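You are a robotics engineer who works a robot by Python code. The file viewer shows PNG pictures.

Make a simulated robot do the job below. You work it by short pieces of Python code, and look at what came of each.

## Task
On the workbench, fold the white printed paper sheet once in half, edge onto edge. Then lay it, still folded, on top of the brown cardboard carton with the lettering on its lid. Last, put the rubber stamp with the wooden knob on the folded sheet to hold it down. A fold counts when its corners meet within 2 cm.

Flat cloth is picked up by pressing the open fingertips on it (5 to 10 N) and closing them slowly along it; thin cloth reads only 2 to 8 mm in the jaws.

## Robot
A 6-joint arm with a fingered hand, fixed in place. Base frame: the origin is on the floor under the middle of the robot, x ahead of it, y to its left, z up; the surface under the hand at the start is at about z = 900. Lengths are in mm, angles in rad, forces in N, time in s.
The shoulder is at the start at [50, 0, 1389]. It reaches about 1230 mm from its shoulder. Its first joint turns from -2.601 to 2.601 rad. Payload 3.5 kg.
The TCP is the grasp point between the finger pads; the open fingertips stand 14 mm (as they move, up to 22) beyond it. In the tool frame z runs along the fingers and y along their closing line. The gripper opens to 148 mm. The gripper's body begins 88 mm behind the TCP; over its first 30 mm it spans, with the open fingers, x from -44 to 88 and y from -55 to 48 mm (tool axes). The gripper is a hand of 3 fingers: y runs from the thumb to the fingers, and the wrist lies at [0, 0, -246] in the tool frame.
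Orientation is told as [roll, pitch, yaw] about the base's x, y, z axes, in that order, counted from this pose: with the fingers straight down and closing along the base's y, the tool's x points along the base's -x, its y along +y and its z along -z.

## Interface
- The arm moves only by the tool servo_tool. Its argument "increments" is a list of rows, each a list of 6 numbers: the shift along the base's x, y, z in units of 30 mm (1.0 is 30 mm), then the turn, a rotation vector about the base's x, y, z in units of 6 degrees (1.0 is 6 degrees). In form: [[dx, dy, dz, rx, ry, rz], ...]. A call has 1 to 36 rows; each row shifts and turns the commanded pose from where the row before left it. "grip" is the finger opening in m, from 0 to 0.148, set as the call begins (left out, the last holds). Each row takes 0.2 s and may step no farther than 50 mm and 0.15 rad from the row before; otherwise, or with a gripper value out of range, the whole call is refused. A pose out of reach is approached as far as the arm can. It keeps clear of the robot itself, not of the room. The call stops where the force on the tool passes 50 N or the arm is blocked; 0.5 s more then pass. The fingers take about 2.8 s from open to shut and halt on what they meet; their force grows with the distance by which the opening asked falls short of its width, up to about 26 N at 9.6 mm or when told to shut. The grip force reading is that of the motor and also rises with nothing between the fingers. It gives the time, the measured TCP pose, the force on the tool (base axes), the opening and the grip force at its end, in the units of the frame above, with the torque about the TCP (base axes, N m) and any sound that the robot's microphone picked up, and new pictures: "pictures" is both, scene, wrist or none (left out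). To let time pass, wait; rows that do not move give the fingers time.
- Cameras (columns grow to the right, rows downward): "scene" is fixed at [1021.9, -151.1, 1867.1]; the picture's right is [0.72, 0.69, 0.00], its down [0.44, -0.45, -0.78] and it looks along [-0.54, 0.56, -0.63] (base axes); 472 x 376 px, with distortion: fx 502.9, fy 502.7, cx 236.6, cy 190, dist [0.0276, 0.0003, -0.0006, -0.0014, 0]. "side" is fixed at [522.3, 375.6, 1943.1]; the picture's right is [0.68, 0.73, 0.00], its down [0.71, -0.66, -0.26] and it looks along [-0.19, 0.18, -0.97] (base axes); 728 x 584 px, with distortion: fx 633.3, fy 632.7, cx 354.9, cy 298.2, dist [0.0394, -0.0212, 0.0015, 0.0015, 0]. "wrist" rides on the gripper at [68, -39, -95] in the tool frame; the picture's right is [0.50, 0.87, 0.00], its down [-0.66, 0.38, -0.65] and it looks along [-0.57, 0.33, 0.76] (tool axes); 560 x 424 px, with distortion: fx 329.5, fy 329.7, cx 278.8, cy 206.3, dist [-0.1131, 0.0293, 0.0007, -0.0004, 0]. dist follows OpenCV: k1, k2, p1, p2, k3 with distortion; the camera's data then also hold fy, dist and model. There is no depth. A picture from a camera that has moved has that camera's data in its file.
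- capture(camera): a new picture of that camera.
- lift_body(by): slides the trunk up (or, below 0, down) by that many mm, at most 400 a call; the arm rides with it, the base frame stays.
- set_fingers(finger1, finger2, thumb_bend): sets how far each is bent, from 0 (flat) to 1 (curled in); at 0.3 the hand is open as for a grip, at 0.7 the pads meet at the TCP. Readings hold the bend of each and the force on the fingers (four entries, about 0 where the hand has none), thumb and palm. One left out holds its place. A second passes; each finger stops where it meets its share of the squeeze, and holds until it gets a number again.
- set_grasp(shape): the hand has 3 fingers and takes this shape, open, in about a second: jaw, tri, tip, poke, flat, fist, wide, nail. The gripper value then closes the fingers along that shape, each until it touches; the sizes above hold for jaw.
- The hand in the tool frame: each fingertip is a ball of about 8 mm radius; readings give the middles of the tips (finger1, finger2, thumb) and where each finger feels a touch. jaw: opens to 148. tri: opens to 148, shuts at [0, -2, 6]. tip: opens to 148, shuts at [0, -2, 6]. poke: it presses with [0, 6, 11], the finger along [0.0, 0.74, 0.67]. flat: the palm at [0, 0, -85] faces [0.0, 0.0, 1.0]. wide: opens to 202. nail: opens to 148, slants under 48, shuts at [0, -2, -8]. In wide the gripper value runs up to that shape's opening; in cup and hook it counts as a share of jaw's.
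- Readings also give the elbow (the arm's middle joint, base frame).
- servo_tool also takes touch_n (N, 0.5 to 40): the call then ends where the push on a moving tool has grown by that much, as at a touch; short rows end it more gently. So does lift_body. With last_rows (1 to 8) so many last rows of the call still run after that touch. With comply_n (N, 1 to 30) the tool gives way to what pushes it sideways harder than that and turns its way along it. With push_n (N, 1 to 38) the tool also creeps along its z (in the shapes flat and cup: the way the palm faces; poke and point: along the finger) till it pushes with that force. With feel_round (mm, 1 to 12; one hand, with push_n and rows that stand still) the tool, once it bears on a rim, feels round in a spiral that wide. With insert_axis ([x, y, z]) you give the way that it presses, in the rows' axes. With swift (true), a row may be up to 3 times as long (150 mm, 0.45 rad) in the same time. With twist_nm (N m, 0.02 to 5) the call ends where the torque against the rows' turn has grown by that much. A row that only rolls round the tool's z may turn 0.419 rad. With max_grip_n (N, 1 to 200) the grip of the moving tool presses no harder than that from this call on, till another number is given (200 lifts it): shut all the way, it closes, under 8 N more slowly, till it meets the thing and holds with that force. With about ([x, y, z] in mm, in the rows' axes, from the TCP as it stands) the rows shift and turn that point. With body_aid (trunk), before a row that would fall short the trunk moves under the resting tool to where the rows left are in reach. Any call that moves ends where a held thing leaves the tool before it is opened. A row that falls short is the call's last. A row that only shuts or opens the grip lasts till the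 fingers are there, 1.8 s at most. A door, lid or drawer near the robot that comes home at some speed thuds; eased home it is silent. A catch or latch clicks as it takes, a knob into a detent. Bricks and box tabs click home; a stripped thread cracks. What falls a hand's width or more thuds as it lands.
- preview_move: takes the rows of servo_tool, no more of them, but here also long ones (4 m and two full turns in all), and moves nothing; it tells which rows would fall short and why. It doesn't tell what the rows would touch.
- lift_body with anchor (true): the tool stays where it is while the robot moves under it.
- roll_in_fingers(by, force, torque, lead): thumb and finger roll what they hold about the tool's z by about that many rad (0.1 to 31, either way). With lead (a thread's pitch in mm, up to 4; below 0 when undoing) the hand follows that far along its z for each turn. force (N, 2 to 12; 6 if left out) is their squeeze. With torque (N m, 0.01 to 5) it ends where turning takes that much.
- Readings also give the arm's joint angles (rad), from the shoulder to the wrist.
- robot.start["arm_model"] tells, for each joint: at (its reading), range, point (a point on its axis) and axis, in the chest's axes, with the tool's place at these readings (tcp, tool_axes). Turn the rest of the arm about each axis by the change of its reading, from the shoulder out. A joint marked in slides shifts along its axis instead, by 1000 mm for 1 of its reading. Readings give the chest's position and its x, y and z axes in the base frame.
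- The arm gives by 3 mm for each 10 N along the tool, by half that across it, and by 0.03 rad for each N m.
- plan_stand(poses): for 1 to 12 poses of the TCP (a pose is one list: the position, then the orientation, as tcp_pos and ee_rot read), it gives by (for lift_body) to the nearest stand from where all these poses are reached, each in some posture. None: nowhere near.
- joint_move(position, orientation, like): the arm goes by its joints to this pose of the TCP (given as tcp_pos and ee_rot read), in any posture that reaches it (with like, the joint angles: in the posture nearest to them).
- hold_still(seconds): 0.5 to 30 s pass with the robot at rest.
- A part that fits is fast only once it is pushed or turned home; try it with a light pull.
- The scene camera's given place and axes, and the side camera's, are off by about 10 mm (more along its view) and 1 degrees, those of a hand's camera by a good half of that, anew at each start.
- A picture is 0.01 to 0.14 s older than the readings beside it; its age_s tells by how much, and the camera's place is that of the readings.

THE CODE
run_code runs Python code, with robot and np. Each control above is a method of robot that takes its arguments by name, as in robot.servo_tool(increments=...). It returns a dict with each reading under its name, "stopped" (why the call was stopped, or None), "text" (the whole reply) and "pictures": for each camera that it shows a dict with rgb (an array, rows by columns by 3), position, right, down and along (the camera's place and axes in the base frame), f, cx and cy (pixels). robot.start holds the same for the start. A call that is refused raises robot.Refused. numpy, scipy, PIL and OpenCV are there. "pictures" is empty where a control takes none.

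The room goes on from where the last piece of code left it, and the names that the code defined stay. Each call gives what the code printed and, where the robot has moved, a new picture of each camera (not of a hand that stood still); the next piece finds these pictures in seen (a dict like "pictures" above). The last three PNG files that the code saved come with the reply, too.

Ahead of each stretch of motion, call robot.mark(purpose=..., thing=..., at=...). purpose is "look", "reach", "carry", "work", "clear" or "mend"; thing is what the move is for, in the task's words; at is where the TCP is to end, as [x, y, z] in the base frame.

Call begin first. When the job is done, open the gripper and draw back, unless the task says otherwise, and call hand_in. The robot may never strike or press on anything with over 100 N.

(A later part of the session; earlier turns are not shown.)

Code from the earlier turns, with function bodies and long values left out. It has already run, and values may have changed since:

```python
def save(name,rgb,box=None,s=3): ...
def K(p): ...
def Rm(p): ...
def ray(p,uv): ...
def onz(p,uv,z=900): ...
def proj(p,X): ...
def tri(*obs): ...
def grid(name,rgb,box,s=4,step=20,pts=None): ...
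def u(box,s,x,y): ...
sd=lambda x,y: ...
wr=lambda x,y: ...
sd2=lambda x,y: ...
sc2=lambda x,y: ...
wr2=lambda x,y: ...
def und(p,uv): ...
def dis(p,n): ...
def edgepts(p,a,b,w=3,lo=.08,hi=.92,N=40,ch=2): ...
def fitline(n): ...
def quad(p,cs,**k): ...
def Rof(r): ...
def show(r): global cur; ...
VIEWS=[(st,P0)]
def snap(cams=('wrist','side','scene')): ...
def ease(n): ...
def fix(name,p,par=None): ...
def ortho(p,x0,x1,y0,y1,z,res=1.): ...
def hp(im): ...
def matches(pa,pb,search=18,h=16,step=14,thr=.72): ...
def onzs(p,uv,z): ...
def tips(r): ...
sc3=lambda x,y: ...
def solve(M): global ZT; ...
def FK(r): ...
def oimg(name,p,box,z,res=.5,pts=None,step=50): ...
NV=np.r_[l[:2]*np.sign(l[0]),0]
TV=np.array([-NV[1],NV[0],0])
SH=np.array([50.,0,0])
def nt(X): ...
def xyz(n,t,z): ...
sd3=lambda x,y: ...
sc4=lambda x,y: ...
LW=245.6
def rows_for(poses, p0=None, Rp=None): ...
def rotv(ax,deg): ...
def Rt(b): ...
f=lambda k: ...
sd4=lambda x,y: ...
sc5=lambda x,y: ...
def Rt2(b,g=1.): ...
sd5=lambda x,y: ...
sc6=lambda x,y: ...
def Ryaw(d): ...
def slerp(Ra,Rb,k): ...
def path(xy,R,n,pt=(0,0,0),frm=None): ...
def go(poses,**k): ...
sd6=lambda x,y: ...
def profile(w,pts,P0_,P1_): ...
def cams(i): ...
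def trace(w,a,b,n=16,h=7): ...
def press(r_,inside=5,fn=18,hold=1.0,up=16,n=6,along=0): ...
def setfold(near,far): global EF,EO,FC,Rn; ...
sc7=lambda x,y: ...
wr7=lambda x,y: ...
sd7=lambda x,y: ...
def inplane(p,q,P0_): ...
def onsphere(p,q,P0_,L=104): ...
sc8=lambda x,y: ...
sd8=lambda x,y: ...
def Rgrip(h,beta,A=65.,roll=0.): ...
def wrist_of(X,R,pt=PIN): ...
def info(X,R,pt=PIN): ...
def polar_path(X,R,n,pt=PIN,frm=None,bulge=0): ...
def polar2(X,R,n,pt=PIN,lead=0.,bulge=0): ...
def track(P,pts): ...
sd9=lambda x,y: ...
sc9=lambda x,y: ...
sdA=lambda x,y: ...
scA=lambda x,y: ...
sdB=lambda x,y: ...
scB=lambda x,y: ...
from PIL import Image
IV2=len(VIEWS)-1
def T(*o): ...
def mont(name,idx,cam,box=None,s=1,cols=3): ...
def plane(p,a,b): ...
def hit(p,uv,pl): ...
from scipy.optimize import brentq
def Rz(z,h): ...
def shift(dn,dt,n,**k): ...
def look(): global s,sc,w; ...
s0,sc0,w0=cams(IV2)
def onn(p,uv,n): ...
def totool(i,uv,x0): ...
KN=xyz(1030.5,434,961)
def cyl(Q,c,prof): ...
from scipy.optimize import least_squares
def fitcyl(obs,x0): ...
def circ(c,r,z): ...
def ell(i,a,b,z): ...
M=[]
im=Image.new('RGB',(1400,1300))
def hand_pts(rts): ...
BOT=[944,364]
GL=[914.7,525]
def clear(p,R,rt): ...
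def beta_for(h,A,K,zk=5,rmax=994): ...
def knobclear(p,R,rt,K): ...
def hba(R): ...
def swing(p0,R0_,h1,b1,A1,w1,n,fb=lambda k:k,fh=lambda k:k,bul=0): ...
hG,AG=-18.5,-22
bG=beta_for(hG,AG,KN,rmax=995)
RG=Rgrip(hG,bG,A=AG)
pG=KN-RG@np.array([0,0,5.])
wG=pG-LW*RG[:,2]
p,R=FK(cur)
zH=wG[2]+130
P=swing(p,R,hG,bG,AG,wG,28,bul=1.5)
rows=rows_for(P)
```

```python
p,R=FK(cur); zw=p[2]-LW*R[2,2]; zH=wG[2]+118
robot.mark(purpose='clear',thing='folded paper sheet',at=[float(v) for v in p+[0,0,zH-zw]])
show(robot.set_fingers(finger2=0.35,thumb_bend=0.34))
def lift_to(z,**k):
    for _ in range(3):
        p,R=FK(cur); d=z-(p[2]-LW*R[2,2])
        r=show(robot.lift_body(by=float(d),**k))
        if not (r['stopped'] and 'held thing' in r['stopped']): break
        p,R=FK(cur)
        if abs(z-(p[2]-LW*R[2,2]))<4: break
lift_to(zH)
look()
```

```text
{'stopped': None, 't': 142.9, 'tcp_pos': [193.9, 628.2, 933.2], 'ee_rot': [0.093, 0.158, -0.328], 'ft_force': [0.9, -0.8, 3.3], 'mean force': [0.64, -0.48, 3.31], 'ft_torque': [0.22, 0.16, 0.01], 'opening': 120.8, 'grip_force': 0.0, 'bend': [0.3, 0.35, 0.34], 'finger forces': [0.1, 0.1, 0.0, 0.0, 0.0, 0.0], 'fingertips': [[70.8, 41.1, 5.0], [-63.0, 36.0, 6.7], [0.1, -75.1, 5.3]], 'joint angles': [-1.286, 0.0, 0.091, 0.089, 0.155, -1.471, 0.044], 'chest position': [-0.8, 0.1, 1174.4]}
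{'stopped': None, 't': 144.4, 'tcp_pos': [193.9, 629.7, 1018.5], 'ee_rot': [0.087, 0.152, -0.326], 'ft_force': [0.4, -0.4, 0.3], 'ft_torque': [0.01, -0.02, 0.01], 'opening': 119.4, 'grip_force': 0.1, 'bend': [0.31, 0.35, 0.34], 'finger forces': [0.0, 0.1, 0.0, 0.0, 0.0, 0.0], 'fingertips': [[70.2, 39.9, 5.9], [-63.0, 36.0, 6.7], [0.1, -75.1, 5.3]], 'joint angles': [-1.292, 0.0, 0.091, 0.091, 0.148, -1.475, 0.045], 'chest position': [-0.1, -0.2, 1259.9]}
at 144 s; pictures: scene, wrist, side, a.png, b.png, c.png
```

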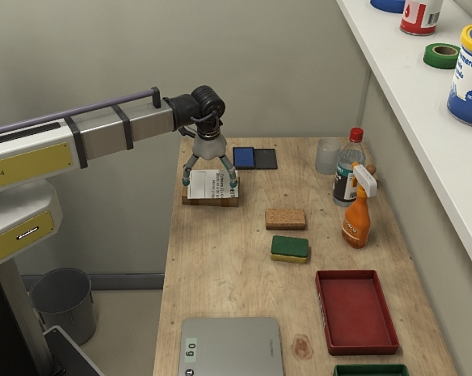

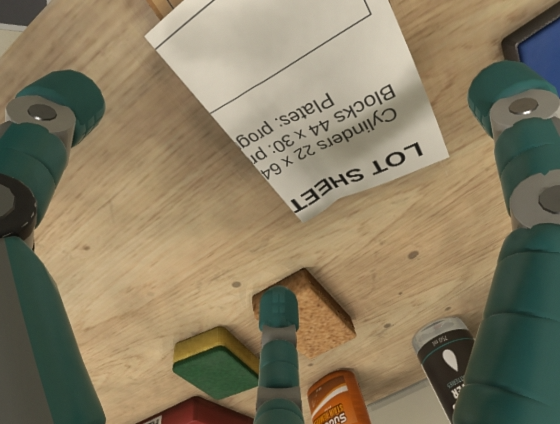

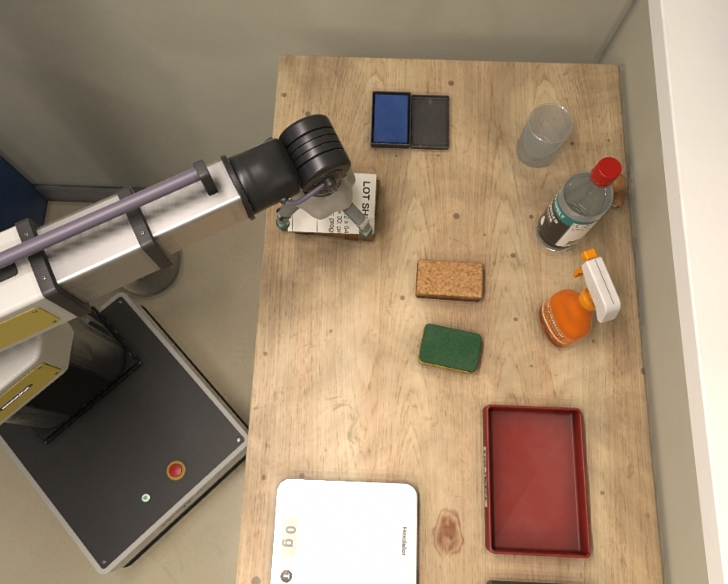

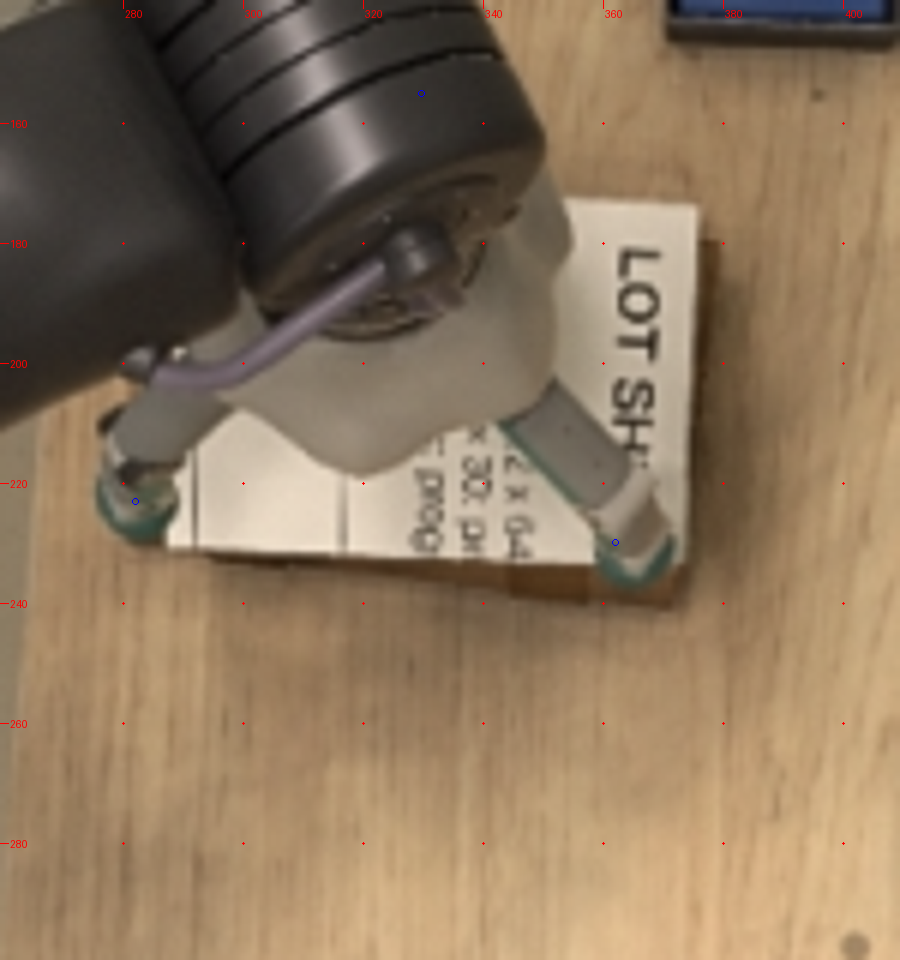

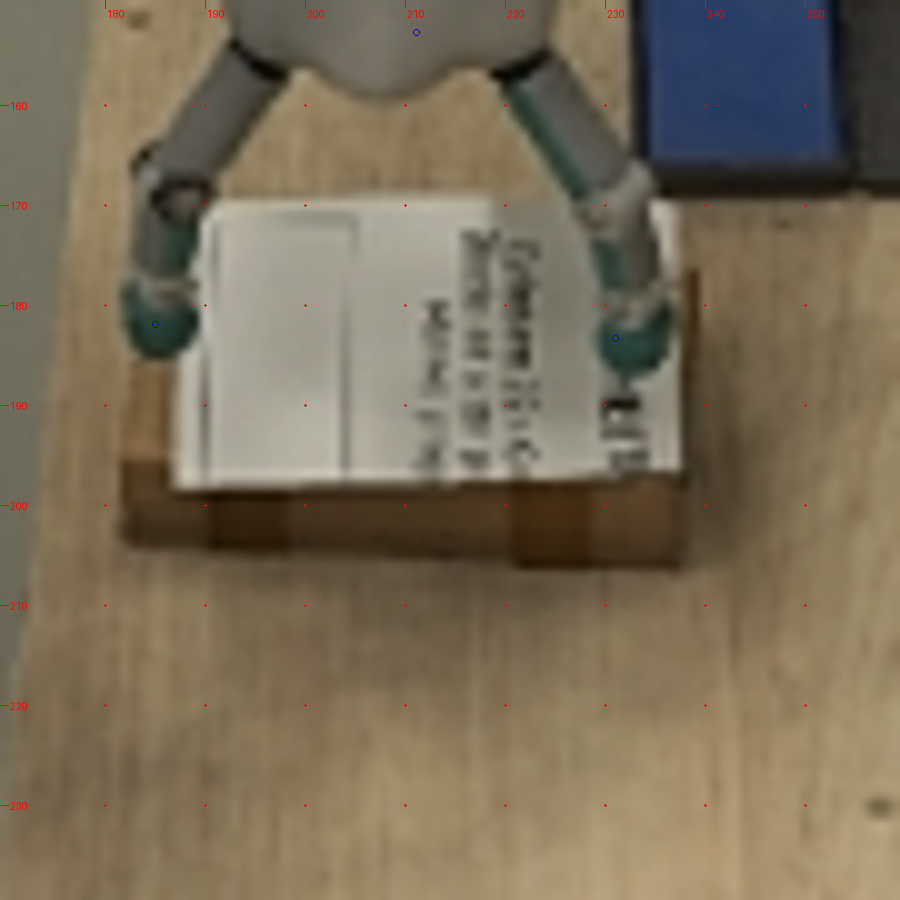

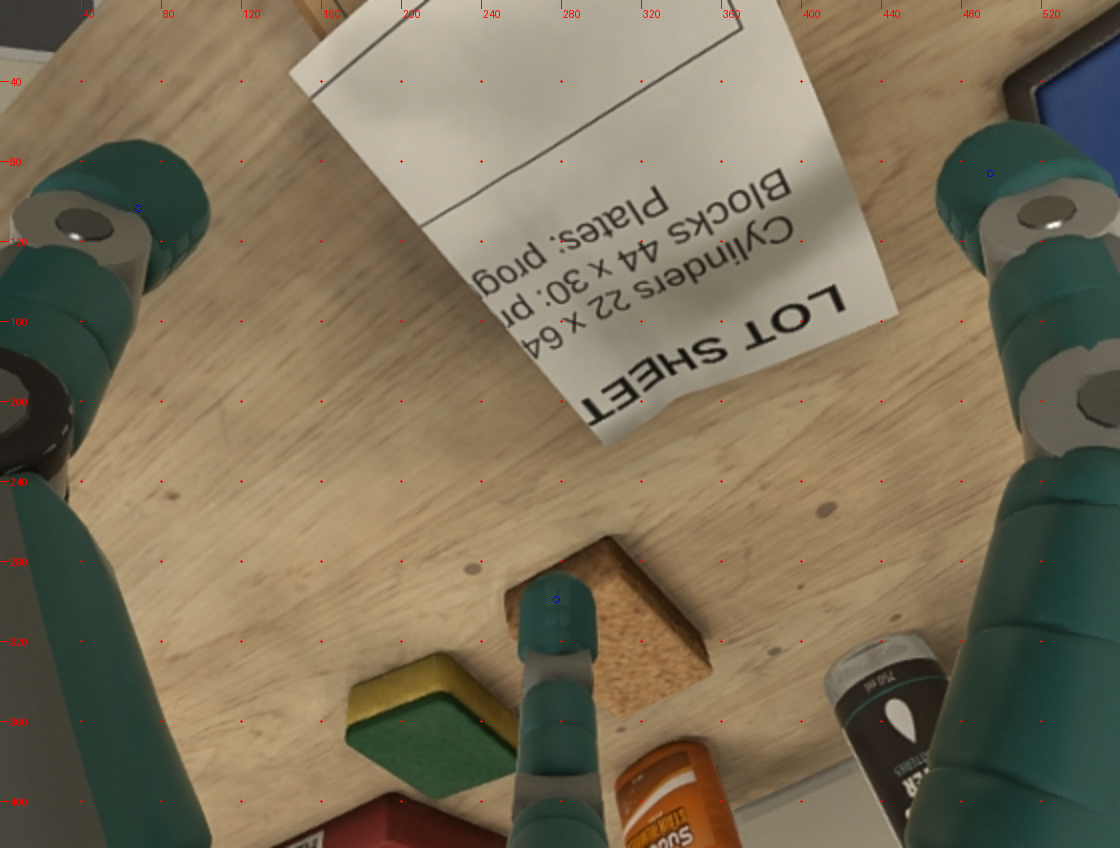

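```python
KF=KN-4*NV
hG,AG=-18.5,-22; bG=beta_for(hG,AG,KN,rmax=995); RG=Rgrip(hG,bG,A=AG); pG=KF-RG@np.array([0,0,5.]); wG=pG-LW*RG[:,2]
robot.mark(purpose='reach',thing='rubber stamp',at=[float(v) for v in pG])
p,R=FK(cur)
P=swing(p,R,hG,bG,AG,wG,28,bul=1.5)
go(P,grip=0.068)
snap(); IH=len(VIEWS)-1; s,sc,w=cams(IH)
print(nt(FK(cur)[0]),hba(FK(cur)[1]),cur['shape'])
grid('a.png',s['rgb'],(480,70,680,270),5,20,pts=proj(s,tips(cur)))
grid('b.png',sc['rgb'],(280,70,400,220),7,10,pts=proj(sc,tips(cur)))
grid('c.png',w['rgb'],(0,0,560,424),2,40,pts=np.r_[proj(w,np.array([KN])),proj(w,circ(BOT,38.5,1065)),proj(w,circ(GL,37,997))])
```

```text
{'stopped': None, 't': 150.5, 'tcp_pos': [476.4, 1026.9, 1083.0], 'ee_rot': [-0.341, 0.692, 3.085], 'ft_force': [-0.6, -1.0, -0.3], 'ft_torque': [0.02, -0.03, -0.02], 'opening': 67.6, 'grip_force': 0.0, 'bend': [0.52, 0.52, 0.52], 'finger forces': [0.0, 0.0, 0.1, 0.0, 0.0, 0.0], 'fingertips': [[35.9, 20.5, 5.9], [-36.1, 21.0, 6.1], [0.0, -42.7, 6.5]], 'joint angles': [-1.29, 0.0, 0.276, 0.276, -0.614, -1.093, 2.948], "joints allow a turn about the tool's z of": [0.0, -5.934], 'chest position': [-0.7, 1.1, 1261.3]}
[1022.3  437.3 1083. ] (np.float64(-18.454436970398703), np.float64(43.47813626395242), np.float64(-21.976906197966827)) jaw
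at 150 s; pictures: scene, wrist, side, a.png, b.png, c.png
```

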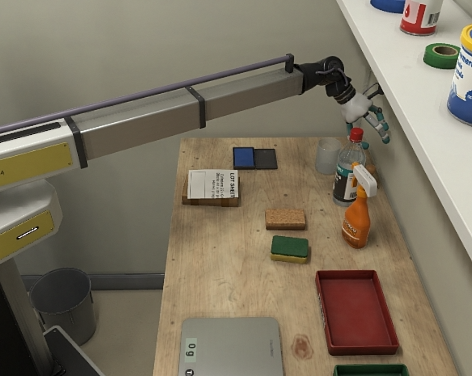

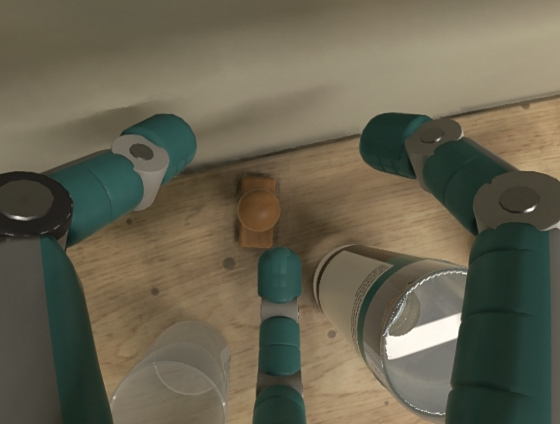

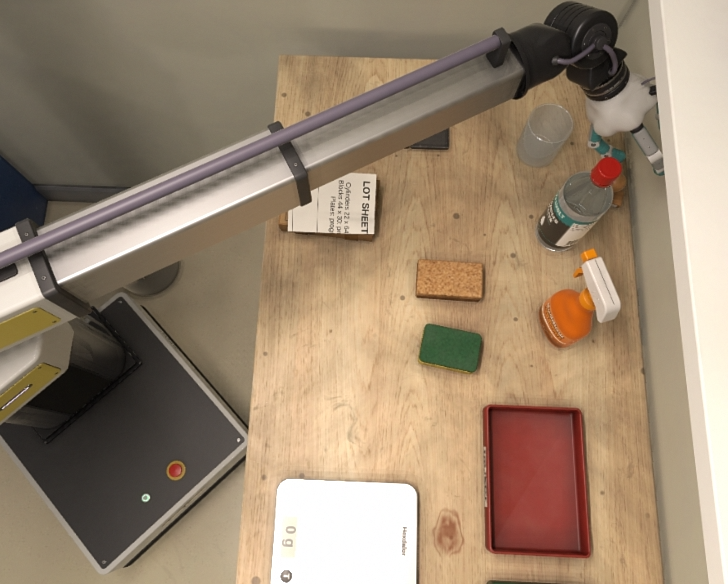

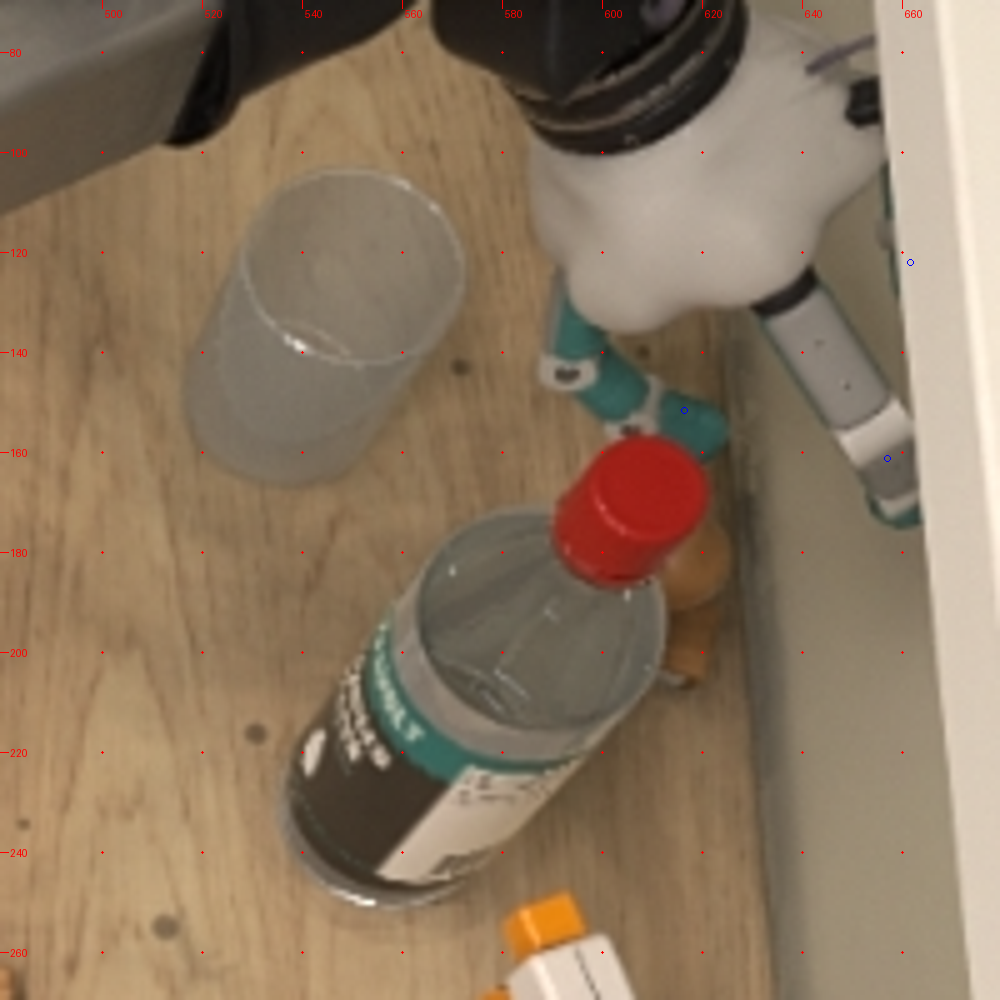

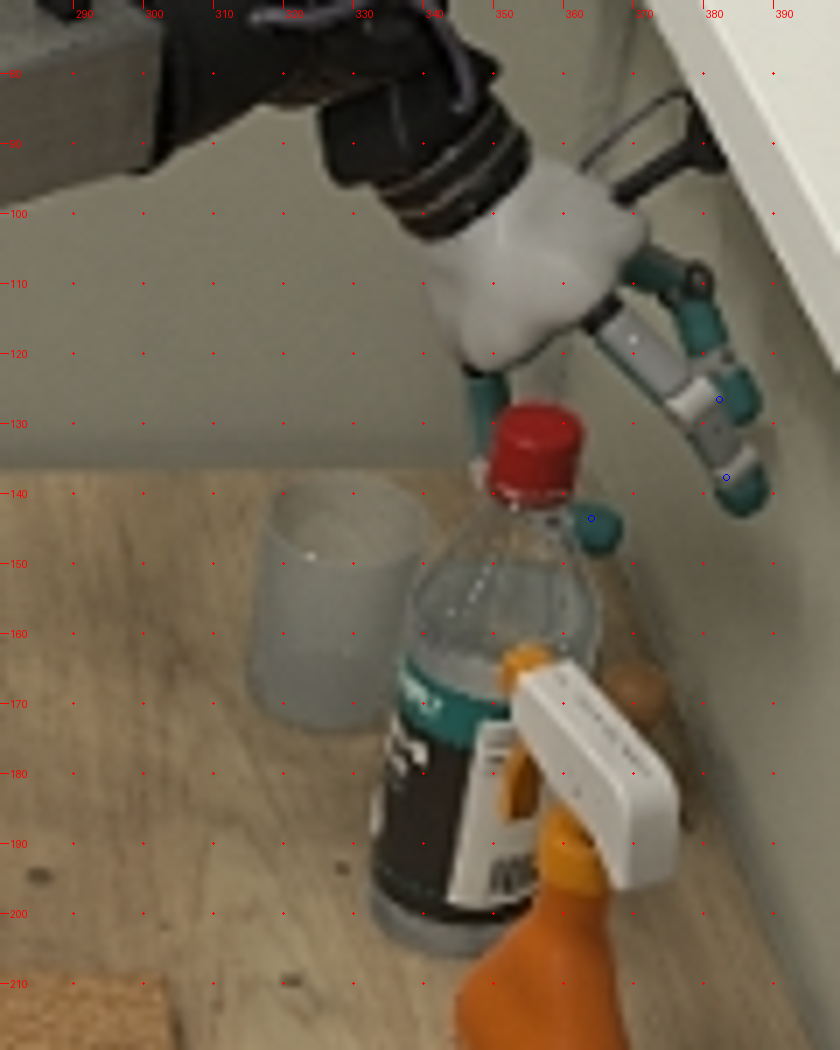

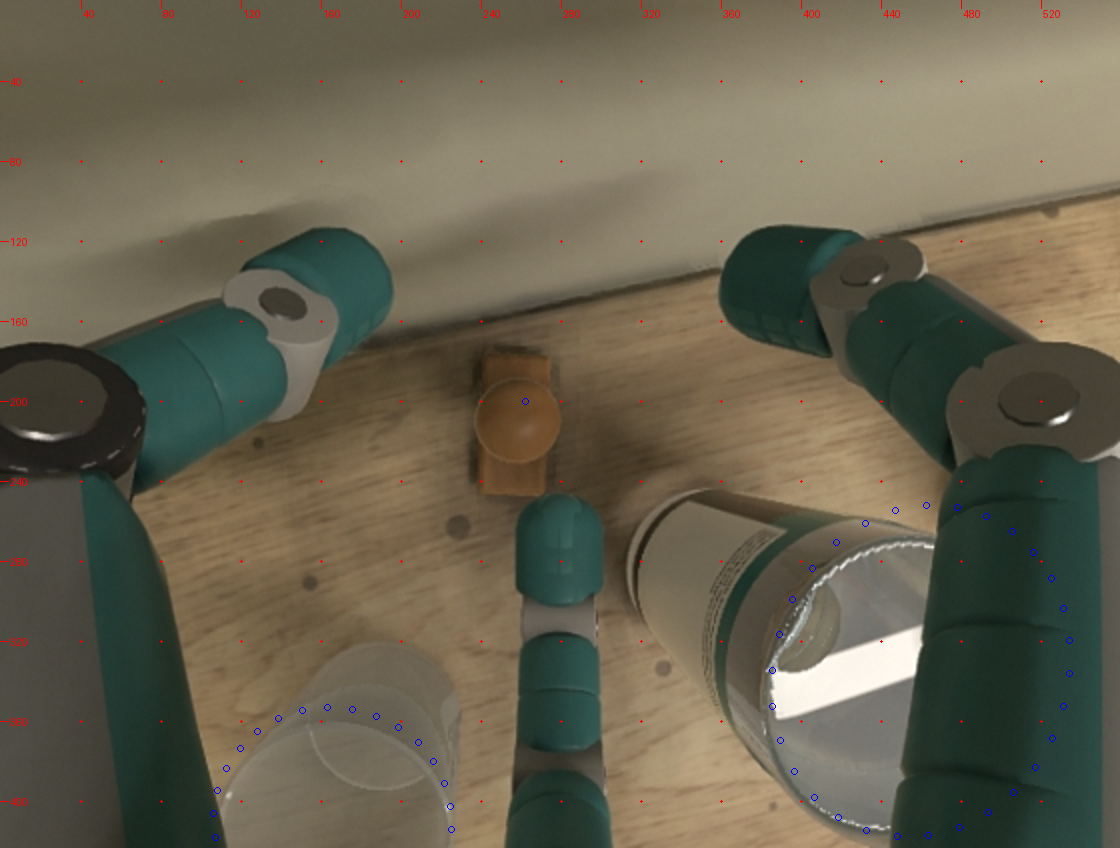

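```python
grid('a.png',w['rgb'],(215,160,305,260),10,10)
grid('b.png',w['rgb'],(300,230,490,424),5,20)
print('cam',nt(w['position']))
print('knob',[nt(onz(w,(258.3,209.7),z)) for z in (955,961)])
print('2 wrist views',T((w,(258.3,209.7)),(w0,(371.8,104.0))))
print('all',T((w,(258.3,209.7)),(s0,(616.6,182.3)),(sc0,(370.4,169.2))))
print('hand in fixed cams', T((s,(618,155.5)),(sc,(364.7,145))), T((s,(659.5,168)),(sc,(385.3,139.3))), nt(tips(cur)))
print('wall/table edge',[nt(onz(w,uv,900)) for uv in [(190,171),(280,153),(350,137),(480,109)]])
print('base',[nt(onz(w,uv,919)) for uv in [(240.5,176),(275,177),(272.5,247),(238.7,246)]])
print('tips px',proj(w,tips(cur)))
```

```text
cam [1018.   446.8 1202.5]
knob [array([1024.7,  438.2,  955. ]), array([1024.5,  438.4,  961. ])]
2 wrist views (array([1024.6,  437.7,  961.6]), [0.7, 0.7])
all (array([1028.9,  435.7,  959.6]), [5.1, 3.8, 1.3])
hand in fixed cams (array([ 997.4,  433.3, 1049.6]), [0.7, 0.7]) (array([1035.2,  387.1, 1098.9]), [0.4, 0.4]) [[1033.5  399.3 1096.3]
 [ 996.   439.8 1050.1]
 [1050.1  469.8 1089.3]]
wall/table edge [array([1074.8,  489. ,  900. ]), array([1073. ,  404.6,  900. ]), array([1074. ,  334.9,  900. ]), array([1076. ,  187.4,  900. ])]
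base [array([1057.4,  445.2,  919. ]), array([1049.9,  416.4,  919. ]), array([991.6, 432.4, 919. ]), array([999.3, 460.3, 919. ])]
tips px [[375.4 144.1]
 [274.9 264. ]
 [162.9 145.3]]
at 150 s; pictures: a.png, b.png
```

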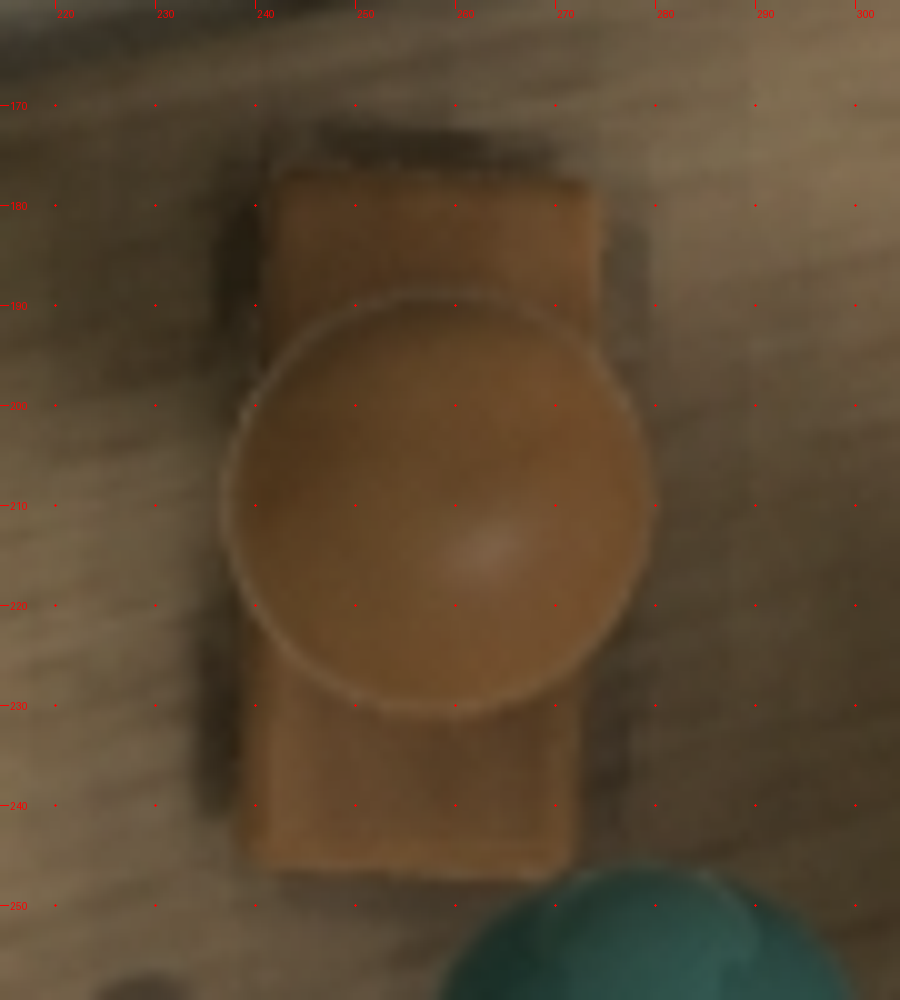

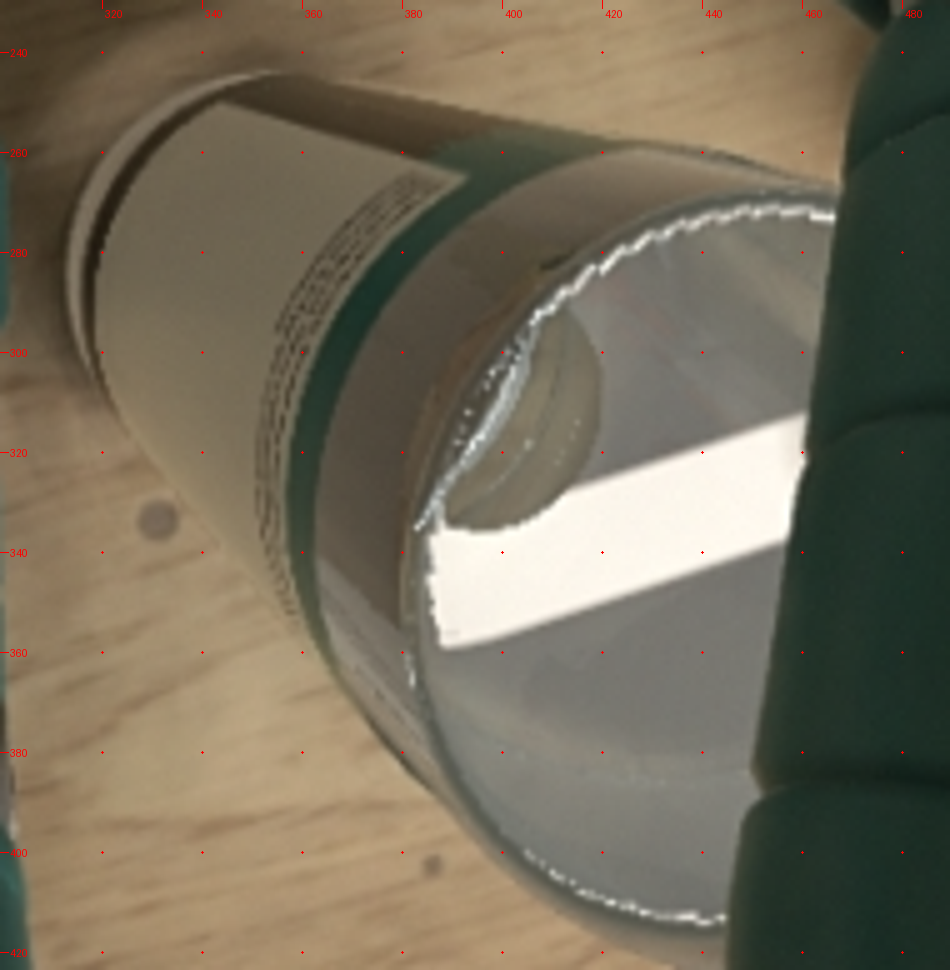

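```python
def fit2(tang,arc,x0):
    def f(x):
        out=[]
        for p,uv in tang:
            o,d=ray(p,uv); o=nt(o)[:2]; d=np.array([d@NV,d@TV]); d/=np.linalg.norm(d)
            v=x[:2]-o; out.append(abs(v[0]*d[1]-v[1]*d[0])-x[2])
        for p,uv,z in arc: out.append(np.linalg.norm(nt(onz(p,uv,z))[:2]-x[:2])-x[2])
        return out
    r=least_squares(f,x0); return r.x,np.round(r.fun,1)
tg=[(w,(380,248.8)),(w,(420,257.3)),(w,(324,314)),(w,(345,341)),(w,(365,364))]
for z in (903,908): print('bottle',z,fit2(tg,[(w,(313,285),z),(w,(321,262),z),(w,(340,248),z)],[940,368,37]))
print('glass',fit2([],[(w,uv,997) for uv in [(111,400),(132,371),(167,360),(200,371),(224,410)]],[910,529,37]))
for z in (990,1003): print('glass',z,fit2([],[(w,uv,z) for uv in [(111,400),(132,371),(167,360),(200,371),(224,410)]],[910,529,37]))
```

```text
bottle 903 (array([936.8, 366.2,  38.4]), array([ 0.2,  0.2, -0.2,  0.3, -0.4,  0.4,  0.2, -0.7]))
bottle 908 (array([938.1, 367.5,  37.7]), array([ 0.2,  0.2, -0.2,  0.3, -0.3,  0.4,  0.2, -0.7]))
glass (array([911.4, 525.4,  35.9]), array([ 0. , -0.1,  0.2, -0.1,  0. ]))
glass 990 (array([907.7, 528. ,  37.1]), array([ 0. , -0.1,  0.2, -0.1,  0. ]))
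glass 1003 (array([914.5, 523.1,  34.8]), array([ 0. , -0.1,  0.2, -0.1,  0. ]))
at 150 s; pictures: none, as the robot has not moved
```

```python
BOT=[938.5,367.5]; GL=[910.5,526.5]; KN=xyz(1025.3,438.2,961)
p,R=FK(cur); print('as is', nt(p+R@[0,0,5]), clear(p-[0,0,118.4],R,42), knobclear(p-[0,0,118.4],R,42,KN))
for h in (-17,-18.5,-20):
    for A in (-18,-22):
      for rm in (992,995.5):
        b=beta_for(h,A,KN,rmax=rm); R=Rgrip(h,b,A=A); p=KN-R@np.array([0,0,5.])
        print(h,round(b,1),A,rm,clear(p,R,42),knobclear(p,R,42,KN))
```

```text
as is [1025.6  436.2 1079.4] {'bottle': (9, 'palm'), 'glass': (15, 'palm'), 'wall': (19, 'f-90')} 3.4
-17 42.3 -18 992 {'bottle': (8, 'palm'), 'glass': (15, 'palm'), 'wall': (22, 'f-90')} 4.8
-17 40.8 -18 995.5 {'bottle': (8, 'palm'), 'glass': (17, 'palm'), 'wall': (21, 'f-90')} 5.5
-17 42.3 -22 992 {'bottle': (9, 'palm'), 'glass': (16, 'palm'), 'wall': (20, 'f-90')} 4.4
-17 40.8 -22 995.5 {'bottle': (9, 'palm'), 'glass': (18, 'palm'), 'wall': (20, 'f-90')} 5.2
-18.5 43.9 -18 992 {'bottle': (11, 'palm'), 'glass': (12, 'palm'), 'wall': (21, 'f-90')} 4.0
-18.5 42.2 -18 995.5 {'bottle': (10, 'palm'), 'glass': (15, 'palm'), 'wall': (21, 'f-90')} 4.8
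-18.5 43.9 -22 992 {'bottle': (12, 'palm'), 'glass': (13, 'palm'), 'wall': (19, 'f-90')} 3.7
-18.5 42.2 -22 995.5 {'bottle': (11, 'palm'), 'glass': (16, 'palm'), 'wall': (19, 'f-90')} 4.5
-20 45.6 -18 992 {'bottle': (13, 'palm'), 'glass': (9, 'palm'), 'wall': (20, 'f-90')} 3.2
-20 43.8 -18 995.5 {'bottle': (13, 'palm'), 'glass': (12, 'palm'), 'wall': (20, 'f-90')} 4.0
-20 45.6 -22 992 {'bottle': (14, 'palm'), 'glass': (10, 'palm'), 'wall': (19, 'f-90')} 2.8
-20 43.8 -22 995.5 {'bottle': (13, 'palm'), 'glass': (13, 'palm'), 'wall': (19, 'f-90')} 3.7
at 150 s; pictures: none, as the robot has not moved
```

```python
show(robot.lift_body(by=-84,touch_n=2.5))
snap(); IH2=len(VIEWS)-1; s,sc,w=cams(IH2)
print(nt(FK(cur)[0]),hba(FK(cur)[1]))
grid('a.png',s['rgb'],(480,70,680,270),5,20,pts=proj(s,tips(cur)))
grid('b.png',w['rgb'],(200,160,320,280),8,10,pts=proj(w,np.array([KN])))
grid('c.png',w['rgb'],(0,0,560,424),2,40,pts=np.r_[proj(w,np.array([KN])),proj(w,circ(BOT,38,905)),proj(w,circ(GL,37,997))])
```

```text
{'stopped': None, 't': 156.2, 'tcp_pos': [477.7, 1026.7, 998.9], 'ee_rot': [-0.339, 0.691, 3.087], 'ft_force': [-1.1, 1.1, 0.6], 'ft_torque': [0.02, 0.01, 0.01], 'opening': 67.6, 'grip_force': 0.0, 'bend': [0.52, 0.52, 0.52], 'finger forces': [0.0, 0.0, 0.1, 0.0, 0.1, 0.0], 'fingertips': [[35.9, 20.5, 5.9], [-36.1, 21.0, 6.1], [0.0, -42.7, 6.5]], 'joint angles': [-1.29, 0.0, 0.276, 0.276, -0.613, -1.093, 2.944], 'chest position': [-0.2, 0.4, 1177.1]}
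[1023.1  436.2  998.9] (np.float64(-18.46509611404027), np.float64(43.38521547075145), np.float64(-21.905057167754777))
at 156 s; pictures: scene, wrist, side, a.png, b.png, c.png
```

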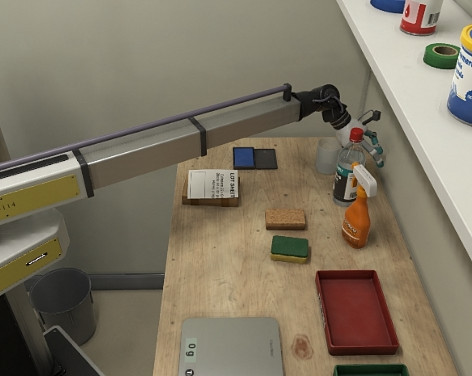

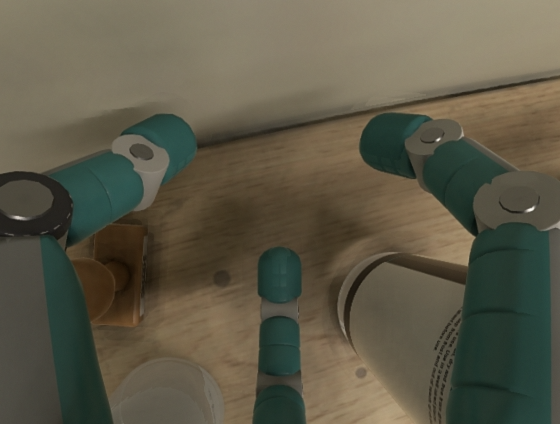

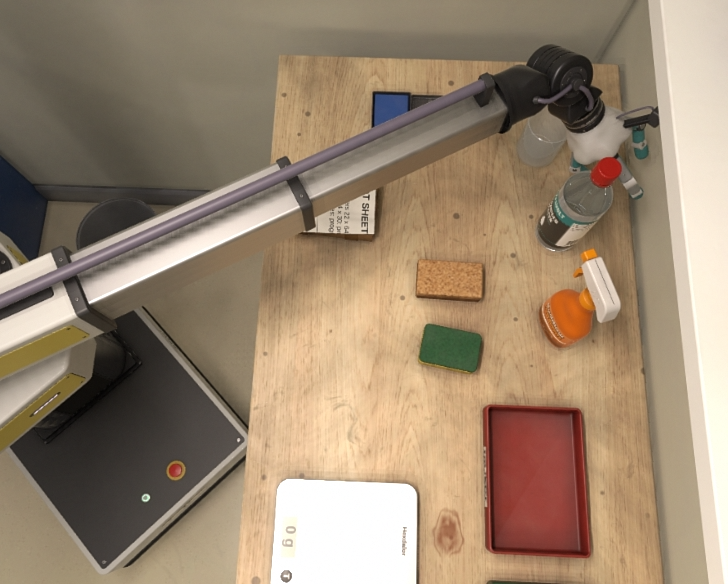

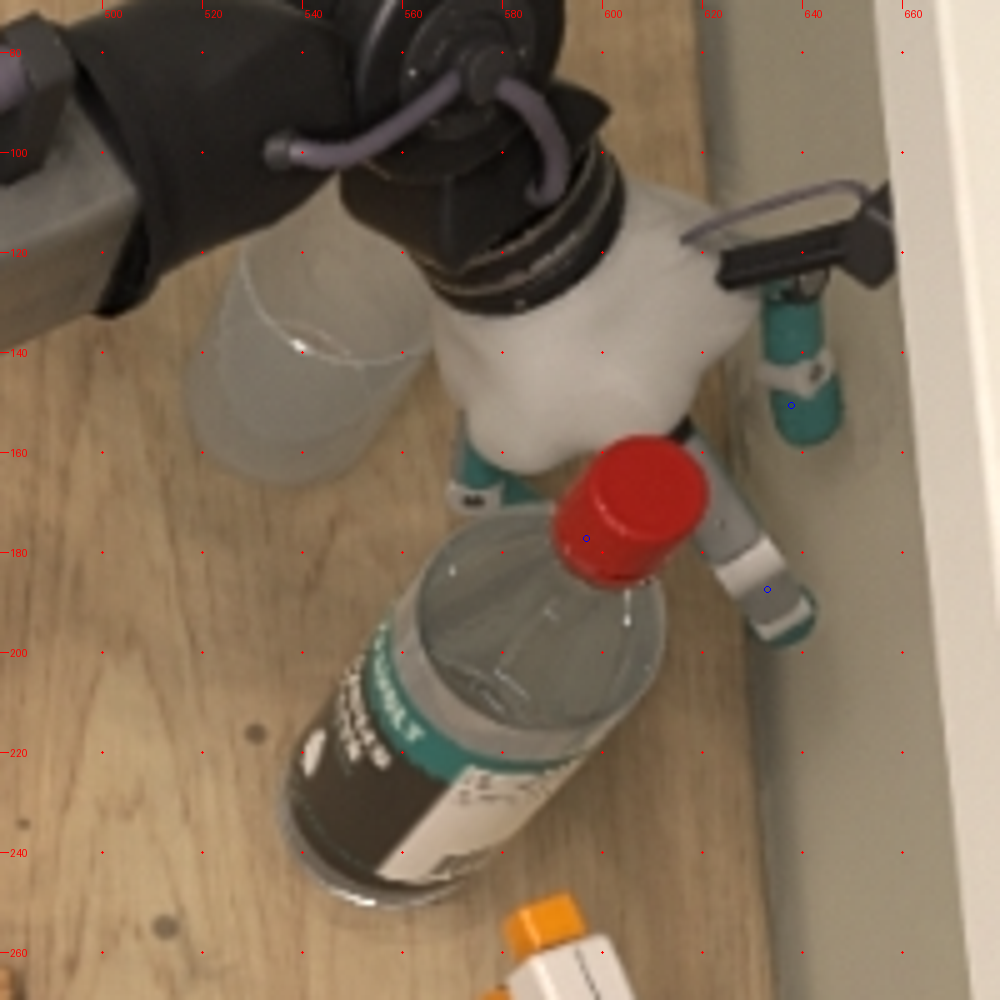

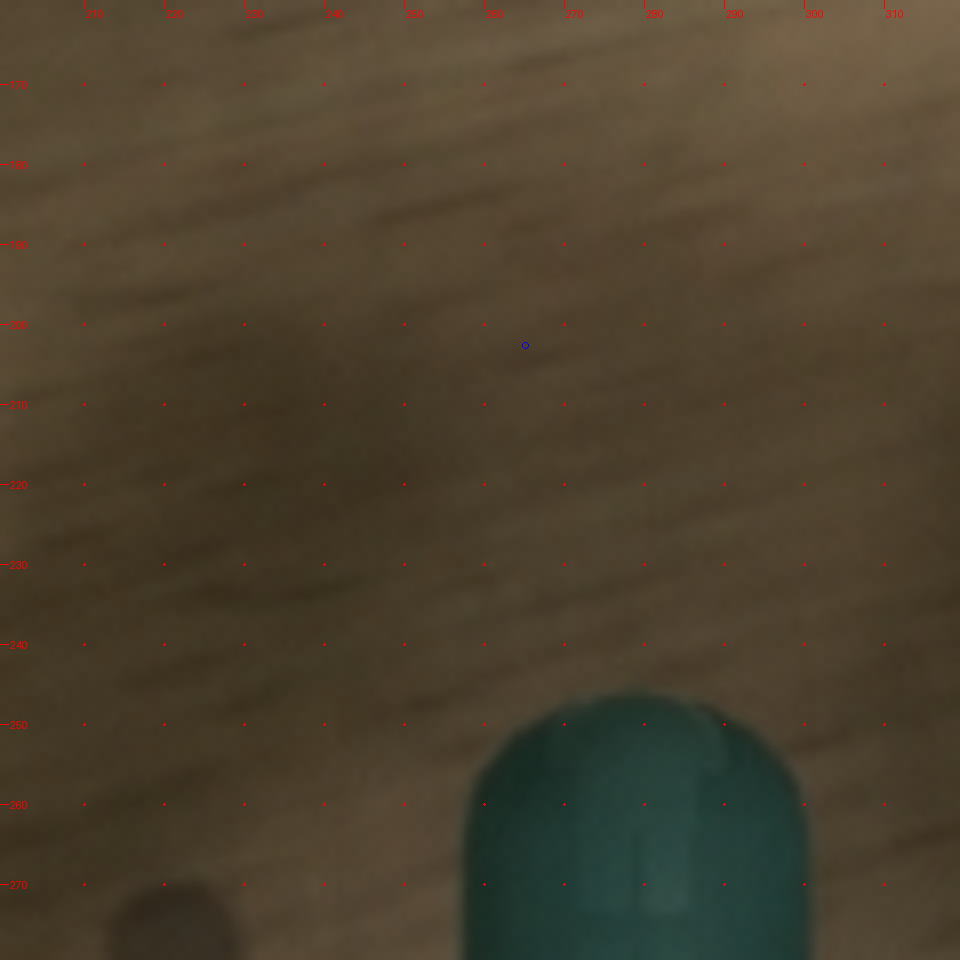

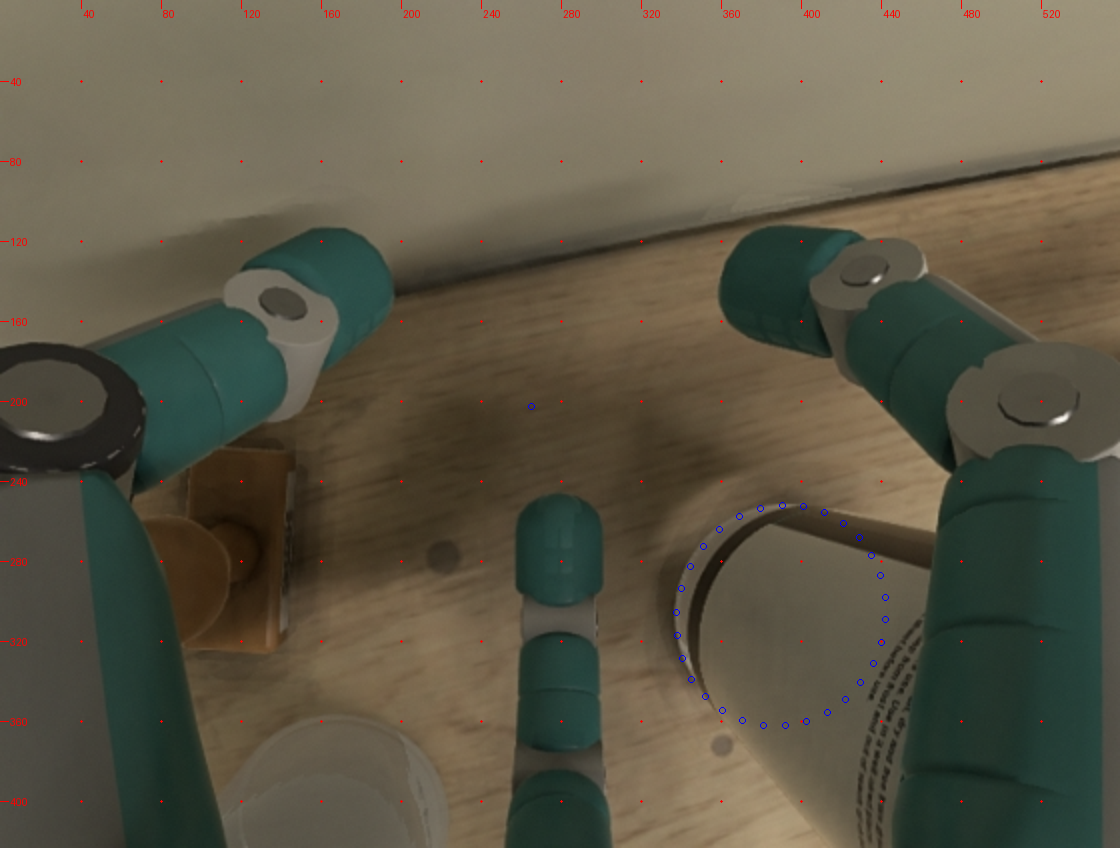

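```python
print(cur['text'])
grid('a.png',w['rgb'],(50,200,180,350),7,10)
grid('b.png',sc['rgb'],(300,100,400,200),10,10,pts=proj(sc,tips(cur)))
for z in (919,): print('base',[nt(onz(w,uv,z)) for uv in [(95,224),(144,224),(137,325)]])
print('knob',nt(onz(w,(82,289),961)))
```

```text
t: 156.2
tcp_pos: [477.7, 1026.7, 998.9]
ee_rot: [-0.339, 0.691, 3.087]
ft_force: [-1.1, 1.1, 0.6]
ft_torque: [0.02, 0.01, 0.01]
opening: 67.6
grip_force: 0.0
shape: jaw
bend: [0.52, 0.52, 0.52]
finger forces: [0.0, 0.0, 0.1, 0.0, 0.1, 0.0]
fingertips: [[35.9, 20.5, 5.9], [-36.1, 21.0, 6.1], [0.0, -42.7, 6.5]]
joint angles: [-1.29, 0.0, 0.276, 0.276, -0.613, -1.093, 2.944]
elbow: [296.8, 855.8, 1176.2]
trunk travel left (down, up): [-691.0, 279.0]
chest position: [-0.2, 0.4, 1177.1]
chest axes: [[1.0, 0.0, 0.0], [0.0, 1.0, -0.0002], [0.0, 0.0002, 1.0]]
base [array([1037.9,  538.3,  919. ]), array([1031.1,  509.4,  919. ]), array([973.3, 527.5, 919. ])]
knob [1005.3  532.3  961. ]
at 156 s; pictures: a.png, b.png
```

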